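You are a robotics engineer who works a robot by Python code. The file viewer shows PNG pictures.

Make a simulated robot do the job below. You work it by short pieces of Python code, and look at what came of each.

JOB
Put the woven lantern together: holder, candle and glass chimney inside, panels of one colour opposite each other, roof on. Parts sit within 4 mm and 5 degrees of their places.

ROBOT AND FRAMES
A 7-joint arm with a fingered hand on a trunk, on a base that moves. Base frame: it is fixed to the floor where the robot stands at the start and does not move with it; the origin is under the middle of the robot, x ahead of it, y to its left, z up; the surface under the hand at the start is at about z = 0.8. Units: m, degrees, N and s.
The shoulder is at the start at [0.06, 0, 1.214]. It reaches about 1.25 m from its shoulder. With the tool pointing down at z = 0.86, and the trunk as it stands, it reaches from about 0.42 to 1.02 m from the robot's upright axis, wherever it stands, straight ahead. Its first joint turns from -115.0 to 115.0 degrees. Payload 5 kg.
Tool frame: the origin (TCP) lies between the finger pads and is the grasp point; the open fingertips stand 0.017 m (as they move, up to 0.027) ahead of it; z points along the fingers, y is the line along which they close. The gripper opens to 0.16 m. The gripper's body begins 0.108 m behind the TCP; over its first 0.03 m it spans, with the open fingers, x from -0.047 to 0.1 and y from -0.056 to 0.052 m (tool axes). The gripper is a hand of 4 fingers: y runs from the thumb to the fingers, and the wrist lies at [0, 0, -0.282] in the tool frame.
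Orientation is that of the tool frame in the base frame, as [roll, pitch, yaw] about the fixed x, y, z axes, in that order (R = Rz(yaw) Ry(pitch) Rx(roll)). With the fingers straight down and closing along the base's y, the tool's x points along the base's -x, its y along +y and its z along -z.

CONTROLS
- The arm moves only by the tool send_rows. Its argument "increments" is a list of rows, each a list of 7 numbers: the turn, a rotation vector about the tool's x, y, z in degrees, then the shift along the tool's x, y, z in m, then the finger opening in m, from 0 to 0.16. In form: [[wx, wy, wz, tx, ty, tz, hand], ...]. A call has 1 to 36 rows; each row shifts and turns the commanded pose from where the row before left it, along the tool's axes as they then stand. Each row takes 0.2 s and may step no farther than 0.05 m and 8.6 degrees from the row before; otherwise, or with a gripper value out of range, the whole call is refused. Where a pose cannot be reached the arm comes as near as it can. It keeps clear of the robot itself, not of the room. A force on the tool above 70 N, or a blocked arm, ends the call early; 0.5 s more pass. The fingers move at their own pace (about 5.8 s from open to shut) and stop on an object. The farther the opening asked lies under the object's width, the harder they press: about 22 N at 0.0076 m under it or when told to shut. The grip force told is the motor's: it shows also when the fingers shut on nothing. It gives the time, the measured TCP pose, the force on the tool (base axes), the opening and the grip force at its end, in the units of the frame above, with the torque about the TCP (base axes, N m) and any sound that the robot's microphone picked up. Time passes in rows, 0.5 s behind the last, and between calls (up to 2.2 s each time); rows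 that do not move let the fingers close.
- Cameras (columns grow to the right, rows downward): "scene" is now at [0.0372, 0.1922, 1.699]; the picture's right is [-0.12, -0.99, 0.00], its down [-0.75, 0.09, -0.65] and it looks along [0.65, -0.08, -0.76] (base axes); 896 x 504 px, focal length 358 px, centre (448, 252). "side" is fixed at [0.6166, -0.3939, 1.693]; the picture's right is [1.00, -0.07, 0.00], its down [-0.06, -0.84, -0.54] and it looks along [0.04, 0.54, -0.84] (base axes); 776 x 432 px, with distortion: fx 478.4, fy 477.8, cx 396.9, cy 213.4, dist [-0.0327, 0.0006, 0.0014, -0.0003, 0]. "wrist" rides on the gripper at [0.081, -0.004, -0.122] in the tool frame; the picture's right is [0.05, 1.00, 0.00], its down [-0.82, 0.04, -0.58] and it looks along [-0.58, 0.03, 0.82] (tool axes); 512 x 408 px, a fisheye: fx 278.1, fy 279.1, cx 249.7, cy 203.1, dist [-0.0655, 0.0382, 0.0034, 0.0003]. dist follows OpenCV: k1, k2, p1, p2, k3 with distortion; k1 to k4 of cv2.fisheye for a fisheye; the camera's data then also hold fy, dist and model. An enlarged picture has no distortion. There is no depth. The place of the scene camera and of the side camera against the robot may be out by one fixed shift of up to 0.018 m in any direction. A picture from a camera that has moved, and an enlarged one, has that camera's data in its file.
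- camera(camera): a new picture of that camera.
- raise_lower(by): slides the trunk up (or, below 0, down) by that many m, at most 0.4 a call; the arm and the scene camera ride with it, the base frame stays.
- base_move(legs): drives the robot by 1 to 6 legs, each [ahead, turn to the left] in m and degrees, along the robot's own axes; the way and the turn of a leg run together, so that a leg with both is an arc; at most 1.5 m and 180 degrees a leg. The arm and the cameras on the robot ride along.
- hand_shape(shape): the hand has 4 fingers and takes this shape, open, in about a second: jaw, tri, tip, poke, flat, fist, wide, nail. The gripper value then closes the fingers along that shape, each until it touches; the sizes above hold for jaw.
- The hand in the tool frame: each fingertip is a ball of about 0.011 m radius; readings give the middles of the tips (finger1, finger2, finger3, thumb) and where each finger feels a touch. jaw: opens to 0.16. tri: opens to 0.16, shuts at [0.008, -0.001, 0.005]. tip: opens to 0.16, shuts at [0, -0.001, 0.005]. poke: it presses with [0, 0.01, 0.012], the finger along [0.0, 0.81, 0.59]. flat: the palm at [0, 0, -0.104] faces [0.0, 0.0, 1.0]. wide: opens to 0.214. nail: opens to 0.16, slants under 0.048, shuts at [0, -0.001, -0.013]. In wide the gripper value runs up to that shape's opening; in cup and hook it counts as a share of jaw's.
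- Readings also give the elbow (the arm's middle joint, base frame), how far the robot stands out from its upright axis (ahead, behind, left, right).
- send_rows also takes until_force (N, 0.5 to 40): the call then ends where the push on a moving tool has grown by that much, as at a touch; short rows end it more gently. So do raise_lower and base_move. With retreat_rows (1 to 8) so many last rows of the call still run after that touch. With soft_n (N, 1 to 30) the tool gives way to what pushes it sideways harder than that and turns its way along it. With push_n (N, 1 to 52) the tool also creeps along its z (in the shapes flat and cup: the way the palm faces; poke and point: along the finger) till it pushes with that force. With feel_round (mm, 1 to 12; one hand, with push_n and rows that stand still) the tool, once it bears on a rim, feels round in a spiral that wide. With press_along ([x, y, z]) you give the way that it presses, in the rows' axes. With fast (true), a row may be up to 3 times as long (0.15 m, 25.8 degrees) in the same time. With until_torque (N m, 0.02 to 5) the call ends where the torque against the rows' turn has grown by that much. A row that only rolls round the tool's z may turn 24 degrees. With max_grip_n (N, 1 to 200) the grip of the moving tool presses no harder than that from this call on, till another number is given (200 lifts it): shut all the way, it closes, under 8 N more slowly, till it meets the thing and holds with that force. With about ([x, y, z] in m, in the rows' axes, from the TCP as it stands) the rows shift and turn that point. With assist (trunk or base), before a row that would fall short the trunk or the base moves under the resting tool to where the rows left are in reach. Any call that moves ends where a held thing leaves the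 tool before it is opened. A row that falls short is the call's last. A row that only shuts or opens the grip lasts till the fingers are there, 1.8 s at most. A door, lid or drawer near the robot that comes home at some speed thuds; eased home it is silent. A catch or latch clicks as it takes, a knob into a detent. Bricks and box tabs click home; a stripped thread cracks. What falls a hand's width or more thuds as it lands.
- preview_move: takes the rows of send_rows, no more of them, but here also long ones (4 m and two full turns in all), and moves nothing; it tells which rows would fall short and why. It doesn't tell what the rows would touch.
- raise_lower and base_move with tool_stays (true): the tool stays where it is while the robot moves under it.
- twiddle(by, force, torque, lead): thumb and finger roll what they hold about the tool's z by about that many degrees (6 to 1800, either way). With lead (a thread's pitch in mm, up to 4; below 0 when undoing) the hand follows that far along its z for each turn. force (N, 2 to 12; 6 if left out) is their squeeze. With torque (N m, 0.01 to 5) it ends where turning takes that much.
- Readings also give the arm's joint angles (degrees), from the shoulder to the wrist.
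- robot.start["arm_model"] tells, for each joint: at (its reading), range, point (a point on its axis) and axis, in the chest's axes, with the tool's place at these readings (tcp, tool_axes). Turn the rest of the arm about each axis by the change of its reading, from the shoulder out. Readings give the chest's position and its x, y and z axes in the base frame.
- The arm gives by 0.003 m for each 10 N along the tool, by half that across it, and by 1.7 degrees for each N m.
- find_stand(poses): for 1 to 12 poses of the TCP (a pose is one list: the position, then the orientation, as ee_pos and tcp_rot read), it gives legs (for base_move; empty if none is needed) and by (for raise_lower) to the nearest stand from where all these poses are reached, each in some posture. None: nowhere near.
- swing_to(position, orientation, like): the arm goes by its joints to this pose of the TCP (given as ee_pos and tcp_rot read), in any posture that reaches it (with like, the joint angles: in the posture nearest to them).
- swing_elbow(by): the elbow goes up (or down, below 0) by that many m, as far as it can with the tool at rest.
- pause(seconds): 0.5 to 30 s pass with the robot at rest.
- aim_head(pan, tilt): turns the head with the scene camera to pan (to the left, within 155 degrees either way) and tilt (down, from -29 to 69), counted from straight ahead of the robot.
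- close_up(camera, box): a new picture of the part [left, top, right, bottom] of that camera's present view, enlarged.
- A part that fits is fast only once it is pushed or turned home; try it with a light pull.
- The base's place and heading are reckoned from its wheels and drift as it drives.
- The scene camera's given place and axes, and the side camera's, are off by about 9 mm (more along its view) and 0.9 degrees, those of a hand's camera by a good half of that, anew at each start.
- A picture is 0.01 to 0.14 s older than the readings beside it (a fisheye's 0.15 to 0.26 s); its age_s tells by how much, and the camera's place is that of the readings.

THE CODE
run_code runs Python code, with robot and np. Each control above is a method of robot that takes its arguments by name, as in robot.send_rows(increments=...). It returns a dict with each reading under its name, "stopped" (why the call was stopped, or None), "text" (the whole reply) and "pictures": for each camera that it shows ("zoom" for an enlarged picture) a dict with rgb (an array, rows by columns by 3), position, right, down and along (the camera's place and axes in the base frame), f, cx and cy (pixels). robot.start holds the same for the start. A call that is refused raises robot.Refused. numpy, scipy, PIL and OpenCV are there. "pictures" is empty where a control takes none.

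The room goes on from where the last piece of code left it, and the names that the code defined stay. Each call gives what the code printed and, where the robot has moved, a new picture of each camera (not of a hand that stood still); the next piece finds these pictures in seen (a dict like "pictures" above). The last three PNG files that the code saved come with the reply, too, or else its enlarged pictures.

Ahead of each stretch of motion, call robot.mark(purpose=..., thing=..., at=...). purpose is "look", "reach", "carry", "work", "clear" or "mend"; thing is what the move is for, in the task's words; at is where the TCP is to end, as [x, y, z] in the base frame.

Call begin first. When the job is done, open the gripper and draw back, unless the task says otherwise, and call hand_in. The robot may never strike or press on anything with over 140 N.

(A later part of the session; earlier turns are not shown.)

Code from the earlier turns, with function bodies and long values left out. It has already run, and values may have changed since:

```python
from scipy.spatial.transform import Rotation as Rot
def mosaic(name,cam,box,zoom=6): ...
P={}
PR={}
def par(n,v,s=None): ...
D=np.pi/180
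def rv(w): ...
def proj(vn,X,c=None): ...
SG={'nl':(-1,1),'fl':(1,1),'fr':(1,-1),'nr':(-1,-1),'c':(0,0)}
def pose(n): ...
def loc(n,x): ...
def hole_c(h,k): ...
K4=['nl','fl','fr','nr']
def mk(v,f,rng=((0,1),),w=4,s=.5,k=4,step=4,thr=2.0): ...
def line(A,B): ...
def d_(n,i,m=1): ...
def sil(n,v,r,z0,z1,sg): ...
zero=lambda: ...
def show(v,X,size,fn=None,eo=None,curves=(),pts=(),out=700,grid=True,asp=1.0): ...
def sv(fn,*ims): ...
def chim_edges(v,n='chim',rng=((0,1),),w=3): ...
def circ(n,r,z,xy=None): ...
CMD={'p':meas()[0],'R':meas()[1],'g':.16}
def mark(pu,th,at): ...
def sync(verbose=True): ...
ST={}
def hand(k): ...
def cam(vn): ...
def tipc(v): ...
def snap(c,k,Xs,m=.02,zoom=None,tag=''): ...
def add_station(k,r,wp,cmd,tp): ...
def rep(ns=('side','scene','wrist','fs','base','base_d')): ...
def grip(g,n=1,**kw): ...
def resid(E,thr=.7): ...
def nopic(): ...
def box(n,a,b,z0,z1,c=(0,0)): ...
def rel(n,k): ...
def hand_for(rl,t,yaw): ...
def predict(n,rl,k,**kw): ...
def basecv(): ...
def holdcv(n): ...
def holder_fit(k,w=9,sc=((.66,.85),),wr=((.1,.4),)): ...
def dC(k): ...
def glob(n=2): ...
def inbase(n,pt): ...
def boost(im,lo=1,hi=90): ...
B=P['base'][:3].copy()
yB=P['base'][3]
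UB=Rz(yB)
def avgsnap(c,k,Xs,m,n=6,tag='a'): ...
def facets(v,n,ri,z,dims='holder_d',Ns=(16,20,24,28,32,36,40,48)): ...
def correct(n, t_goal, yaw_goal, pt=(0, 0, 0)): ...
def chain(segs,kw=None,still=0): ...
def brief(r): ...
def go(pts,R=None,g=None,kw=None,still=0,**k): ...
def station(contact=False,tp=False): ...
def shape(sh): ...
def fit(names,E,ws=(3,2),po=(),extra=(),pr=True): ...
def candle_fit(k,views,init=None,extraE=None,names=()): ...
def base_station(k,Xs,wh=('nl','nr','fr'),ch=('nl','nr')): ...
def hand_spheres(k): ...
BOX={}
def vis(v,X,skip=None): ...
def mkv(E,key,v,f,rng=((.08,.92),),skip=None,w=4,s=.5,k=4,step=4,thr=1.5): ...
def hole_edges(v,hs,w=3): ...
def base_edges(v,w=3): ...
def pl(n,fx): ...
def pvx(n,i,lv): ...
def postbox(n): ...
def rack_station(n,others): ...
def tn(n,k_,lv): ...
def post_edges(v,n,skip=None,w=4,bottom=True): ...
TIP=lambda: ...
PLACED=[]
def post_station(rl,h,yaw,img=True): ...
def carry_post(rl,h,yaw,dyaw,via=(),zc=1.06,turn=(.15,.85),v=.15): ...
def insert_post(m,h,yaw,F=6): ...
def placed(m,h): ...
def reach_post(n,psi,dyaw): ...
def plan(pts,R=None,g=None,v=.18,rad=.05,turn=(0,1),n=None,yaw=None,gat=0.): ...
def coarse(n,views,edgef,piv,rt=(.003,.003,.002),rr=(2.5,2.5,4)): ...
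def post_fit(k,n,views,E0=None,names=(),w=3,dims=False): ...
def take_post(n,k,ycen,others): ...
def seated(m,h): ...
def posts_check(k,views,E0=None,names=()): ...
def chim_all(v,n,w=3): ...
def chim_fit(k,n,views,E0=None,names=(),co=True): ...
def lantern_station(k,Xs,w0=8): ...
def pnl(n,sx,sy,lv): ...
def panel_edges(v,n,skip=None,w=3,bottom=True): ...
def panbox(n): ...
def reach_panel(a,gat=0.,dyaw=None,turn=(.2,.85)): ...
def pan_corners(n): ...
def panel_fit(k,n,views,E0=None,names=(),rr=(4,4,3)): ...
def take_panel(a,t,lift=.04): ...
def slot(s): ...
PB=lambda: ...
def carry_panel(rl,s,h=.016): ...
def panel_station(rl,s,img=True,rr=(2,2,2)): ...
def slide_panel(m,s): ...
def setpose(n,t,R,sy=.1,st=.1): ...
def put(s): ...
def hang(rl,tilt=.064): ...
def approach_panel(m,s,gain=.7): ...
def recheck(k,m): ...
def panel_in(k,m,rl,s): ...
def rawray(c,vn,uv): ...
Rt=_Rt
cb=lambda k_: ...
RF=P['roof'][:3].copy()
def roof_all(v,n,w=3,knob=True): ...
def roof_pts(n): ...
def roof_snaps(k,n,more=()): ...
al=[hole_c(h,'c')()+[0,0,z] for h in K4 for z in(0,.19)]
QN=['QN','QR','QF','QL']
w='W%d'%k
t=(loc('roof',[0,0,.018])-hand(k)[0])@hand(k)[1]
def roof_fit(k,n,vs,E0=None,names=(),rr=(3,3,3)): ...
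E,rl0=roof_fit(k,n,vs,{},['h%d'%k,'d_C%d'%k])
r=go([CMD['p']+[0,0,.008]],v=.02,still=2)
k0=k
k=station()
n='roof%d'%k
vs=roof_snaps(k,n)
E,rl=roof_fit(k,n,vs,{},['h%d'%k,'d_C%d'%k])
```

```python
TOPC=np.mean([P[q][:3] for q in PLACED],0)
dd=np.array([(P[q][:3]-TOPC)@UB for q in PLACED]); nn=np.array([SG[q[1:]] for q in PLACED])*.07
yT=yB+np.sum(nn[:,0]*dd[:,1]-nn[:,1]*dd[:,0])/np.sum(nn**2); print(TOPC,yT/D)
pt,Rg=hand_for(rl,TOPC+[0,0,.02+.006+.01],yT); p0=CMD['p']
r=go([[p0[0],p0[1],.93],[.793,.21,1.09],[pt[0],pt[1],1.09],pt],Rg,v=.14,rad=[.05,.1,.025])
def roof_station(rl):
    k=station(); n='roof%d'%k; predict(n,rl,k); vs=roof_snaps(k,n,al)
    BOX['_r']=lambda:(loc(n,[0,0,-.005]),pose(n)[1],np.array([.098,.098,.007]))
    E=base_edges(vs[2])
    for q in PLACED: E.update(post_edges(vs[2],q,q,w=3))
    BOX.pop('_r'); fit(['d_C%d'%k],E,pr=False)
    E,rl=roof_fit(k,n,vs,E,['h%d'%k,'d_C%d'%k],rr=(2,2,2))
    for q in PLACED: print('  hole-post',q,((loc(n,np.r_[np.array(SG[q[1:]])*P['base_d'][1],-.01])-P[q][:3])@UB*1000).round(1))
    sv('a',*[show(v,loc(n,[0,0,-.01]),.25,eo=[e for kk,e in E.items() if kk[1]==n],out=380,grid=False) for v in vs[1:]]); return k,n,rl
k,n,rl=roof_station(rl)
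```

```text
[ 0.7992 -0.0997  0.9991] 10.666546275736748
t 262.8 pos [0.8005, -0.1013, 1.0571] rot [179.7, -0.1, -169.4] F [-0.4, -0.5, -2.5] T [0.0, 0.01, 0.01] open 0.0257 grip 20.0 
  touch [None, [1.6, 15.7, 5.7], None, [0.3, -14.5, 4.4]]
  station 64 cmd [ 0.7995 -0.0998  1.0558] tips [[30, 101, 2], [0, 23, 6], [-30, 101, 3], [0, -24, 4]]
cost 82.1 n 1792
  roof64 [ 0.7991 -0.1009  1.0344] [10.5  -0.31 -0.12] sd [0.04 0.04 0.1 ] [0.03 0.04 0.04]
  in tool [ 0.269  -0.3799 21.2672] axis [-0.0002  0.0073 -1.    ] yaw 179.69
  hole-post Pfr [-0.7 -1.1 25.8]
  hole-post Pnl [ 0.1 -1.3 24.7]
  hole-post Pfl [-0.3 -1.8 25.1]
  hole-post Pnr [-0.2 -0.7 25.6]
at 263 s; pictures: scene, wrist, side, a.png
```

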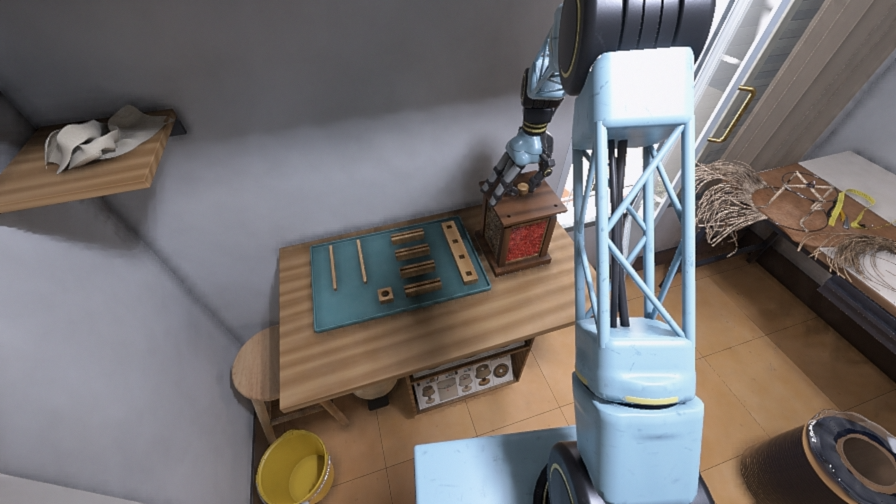

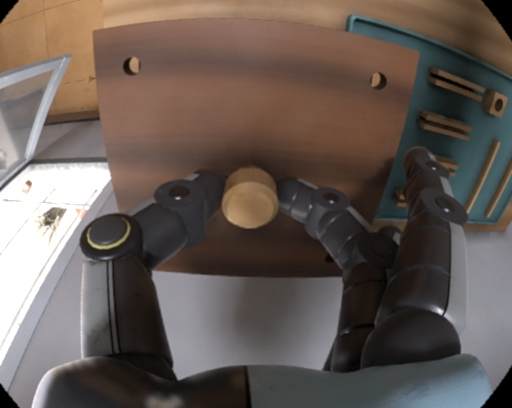

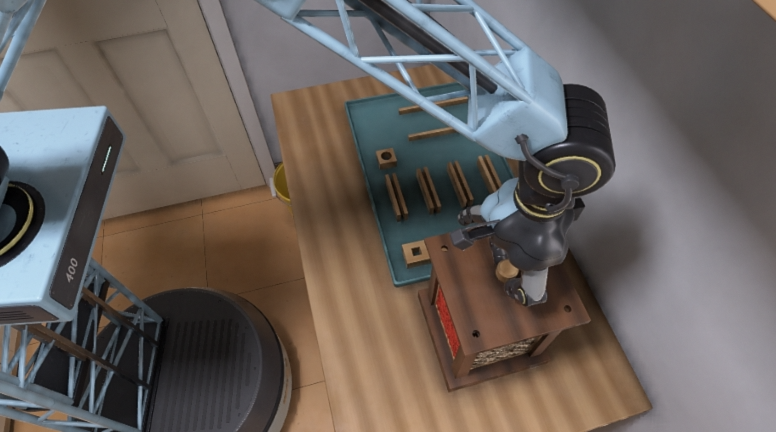

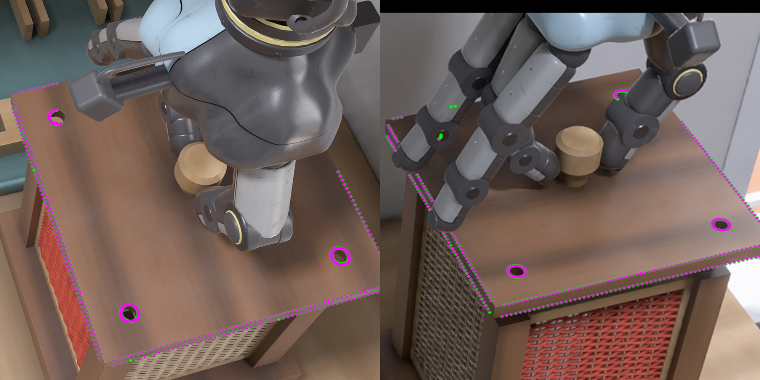

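```python
p1,R1=correct(n,TOPC+[0,0,.022],yT,(0,0,-.01))
p1[:2]=CMD['p'][:2]+.7*(p1-CMD['p'])[:2]; R1=rv(.7*Rot.from_matrix(R1@CMD['R'].T).as_rotvec())@CMD['R']
r=chain([dict(pts=[p1],R=R1,n=2,v=.025),dict(pts=[p1-[0,0,.027]],v=.014)],kw=dict(until_force=6))
k,n,rl=roof_station(rl)
```

```text
t 266.1 pos [0.8, -0.0993, 1.0319] rot [179.5, 0.1, -169.4] F [-0.1, -0.6, -0.8] T [0.09, 0.04, 0.01] open 0.0256 grip 20.0 STOPPED stopped in row 14: the force on the tool changed by as much as was asked; the commanded pose now lies on the row's line, as far along as the tool got
  touch [None, [0.7, 15.9, 6.0], None, [0.4, -14.6, 2.7]]
  station 65 cmd [ 0.7997 -0.0988  1.0296] tips [[30, 95, 4], [0, 23, 6], [-30, 101, 3], [0, -24, 3]]
cost 90.2 n 1688
  roof65 [ 0.7993 -0.0989  1.0093] [11.08 -0.06  0.02] sd [0.05 0.05 0.11] [0.03 0.05 0.04]
  in tool [ 0.5052 -0.0636 21.0771] axis [-0.002   0.0112 -0.9999] yaw 179.49
  hole-post Pfr [0.5 1.6 0.3]
  hole-post Pnl [-0.1 -0.   0.1]
  hole-post Pfl [-0.4  0.9  0.2]
  hole-post Pnr [1.1 0.6 0.3]
at 266 s; pictures: scene, wrist, side, a.png
```

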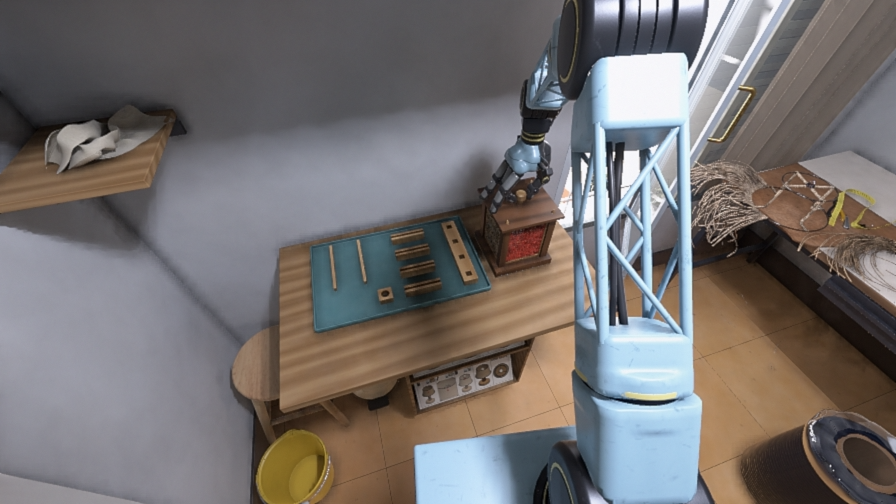

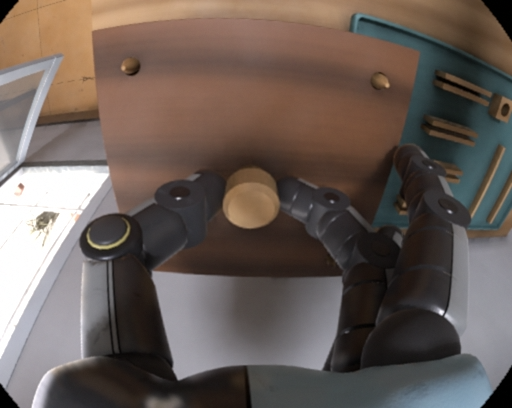

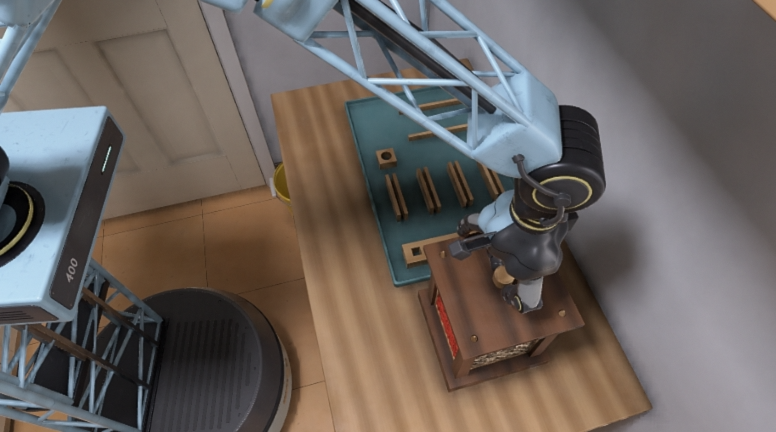

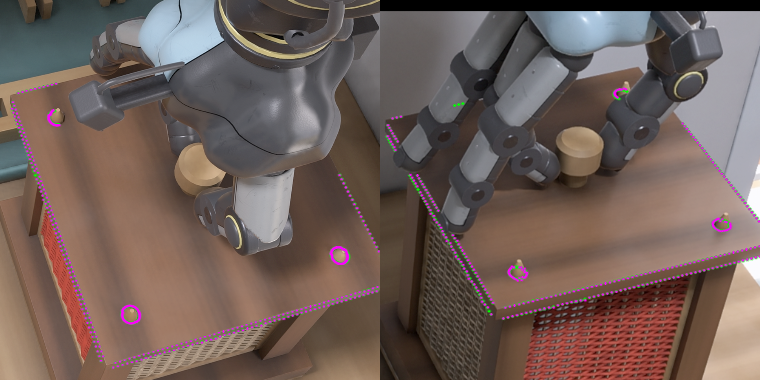

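```python
END=np.array([.62,-.09,1.19]); mark('clear','roof',END)
grip(.05,1)
r=go([[CMD['p'][0],CMD['p'][1],1.15],END],g=.12,v=.14,rad=.07,gat=.15)
k=station(); m='roof%d'%k; par(m,P[n],[.01,.01,.01,.1,.1,.1]); vs=[snap(c,k,roof_pts(m)+al,.045) for c in('side','scene','wrist')]
BOX['_r']=lambda:(loc(m,[0,0,-.005]),pose(m)[1],np.array([.097,.097,.006]))
E=base_edges(vs[1]); fit(['d_C%d'%k],E,pr=False); E2=base_edges(vs[0])
print('base edge shift px',[round(float(np.median(((proj(e['v'],e['f'](e['t']))-e['q'])*e['n']).sum(1))),2) for e in E2.values() if len(e['t'])>5])
posts_check(k,vs[:2],E,['d_C%d'%k]); BOX.pop('_r')
for v in vs[:2]: E.update(roof_all(v,m))
fit([m,'d_C%d'%k],E); print('roof in base',inbase(m,[0,0,-.01]),(P[m][3]-yB)/D)
sv('a',*[show(v,B+[0,0,.1],.33,out=400,grid=False) for v in vs])
```

```text
t 267.8 pos [0.7991, -0.0988, 1.0306] rot [179.6, 0.1, -169.5] F [0.23, -0.21, 0.26] T [0.01, 0.01, -0.01] open 0.0489 grip 0.1 
t 271.5 pos [0.6212, -0.0892, 1.19] rot [179.7, 0.1, -169.5] F [0.3, 0.4, 0.6] T [-0.04, 0.02, 0.01] open 0.1195 grip 0.0 
  station 66 cmd [ 0.6202 -0.0899  1.1901] tips [[30, 124, -15], [0, 71, 6], [-30, 125, -15], [0, -73, 4]]
base edge shift px [-0.53, 0.13]
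  Pfr top-hole [  1.7   0.9 169.3] yaw 0.1
  Pnl top-hole [ -0.1   0.3 169.6] yaw -180.1
  Pfl top-hole [  5.4  -2.1 169.2] yaw 89.5
  Pnr top-hole [  0.1  -0.2 169.6] yaw -89.4
cost 38.7 n 1083
  roof66 [ 0.799  -0.0993  1.0094] [10.93 -0.06  0.05] sd [0.05 0.05 0.13] [0.02 0.04 0.04]
roof in base [  0.1105   0.6271 169.7743] 0.28925035653172887
at 271 s; pictures: scene, wrist, side, a.png
```

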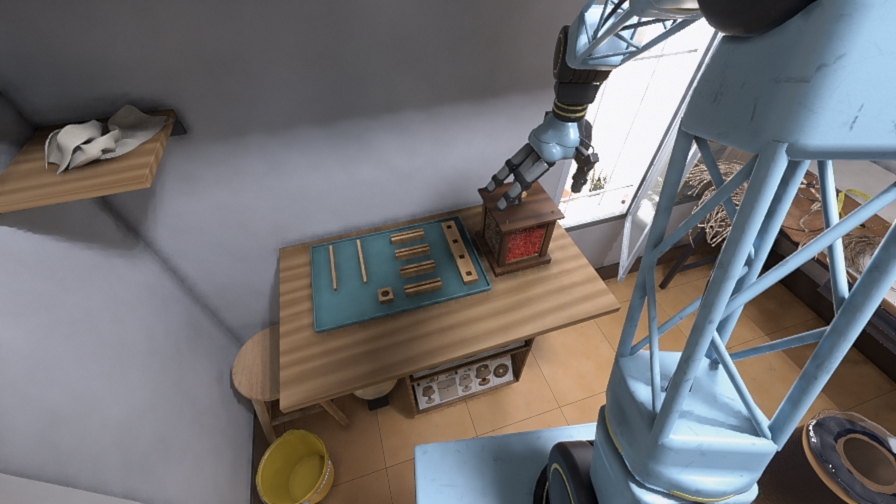

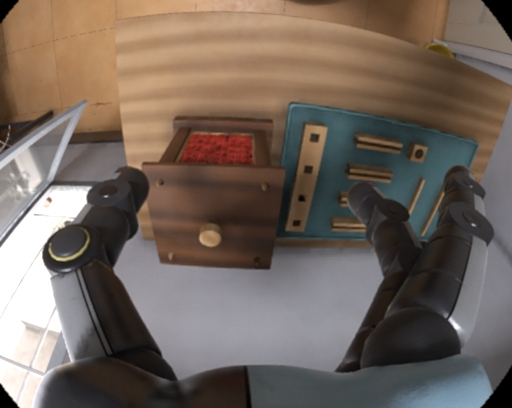

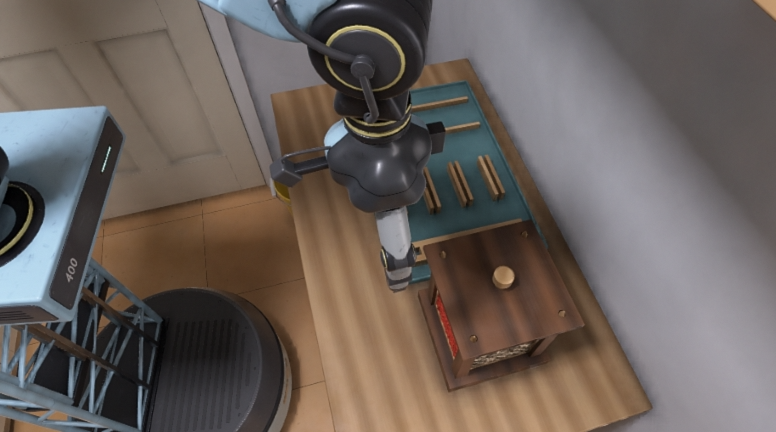

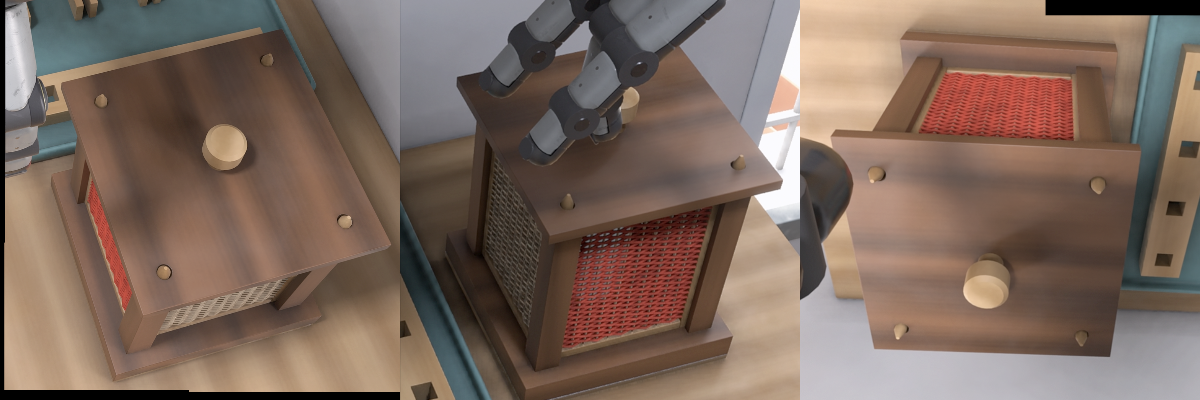

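```python
E=roof_all(vs[2],m,w=6); fit(['h%d'%k],E,pr=False)
ims=[]
for h in('fl','fr'):
    X=hole_c(h,'c')()+[0,0,.1897]
    for v in(vs[0],vs[2]): ims.append(show(v,X-[0,0,.005],.025,pts=[X],out=220,grid=False))
sv('a',*ims)
```

```text
at 271 s; pictures: a.png
```

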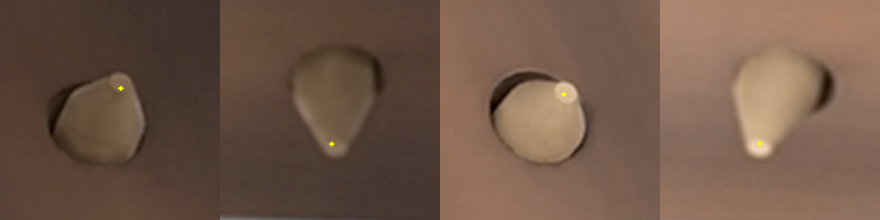

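Request:
hand_in()

```text
Handed in.
```

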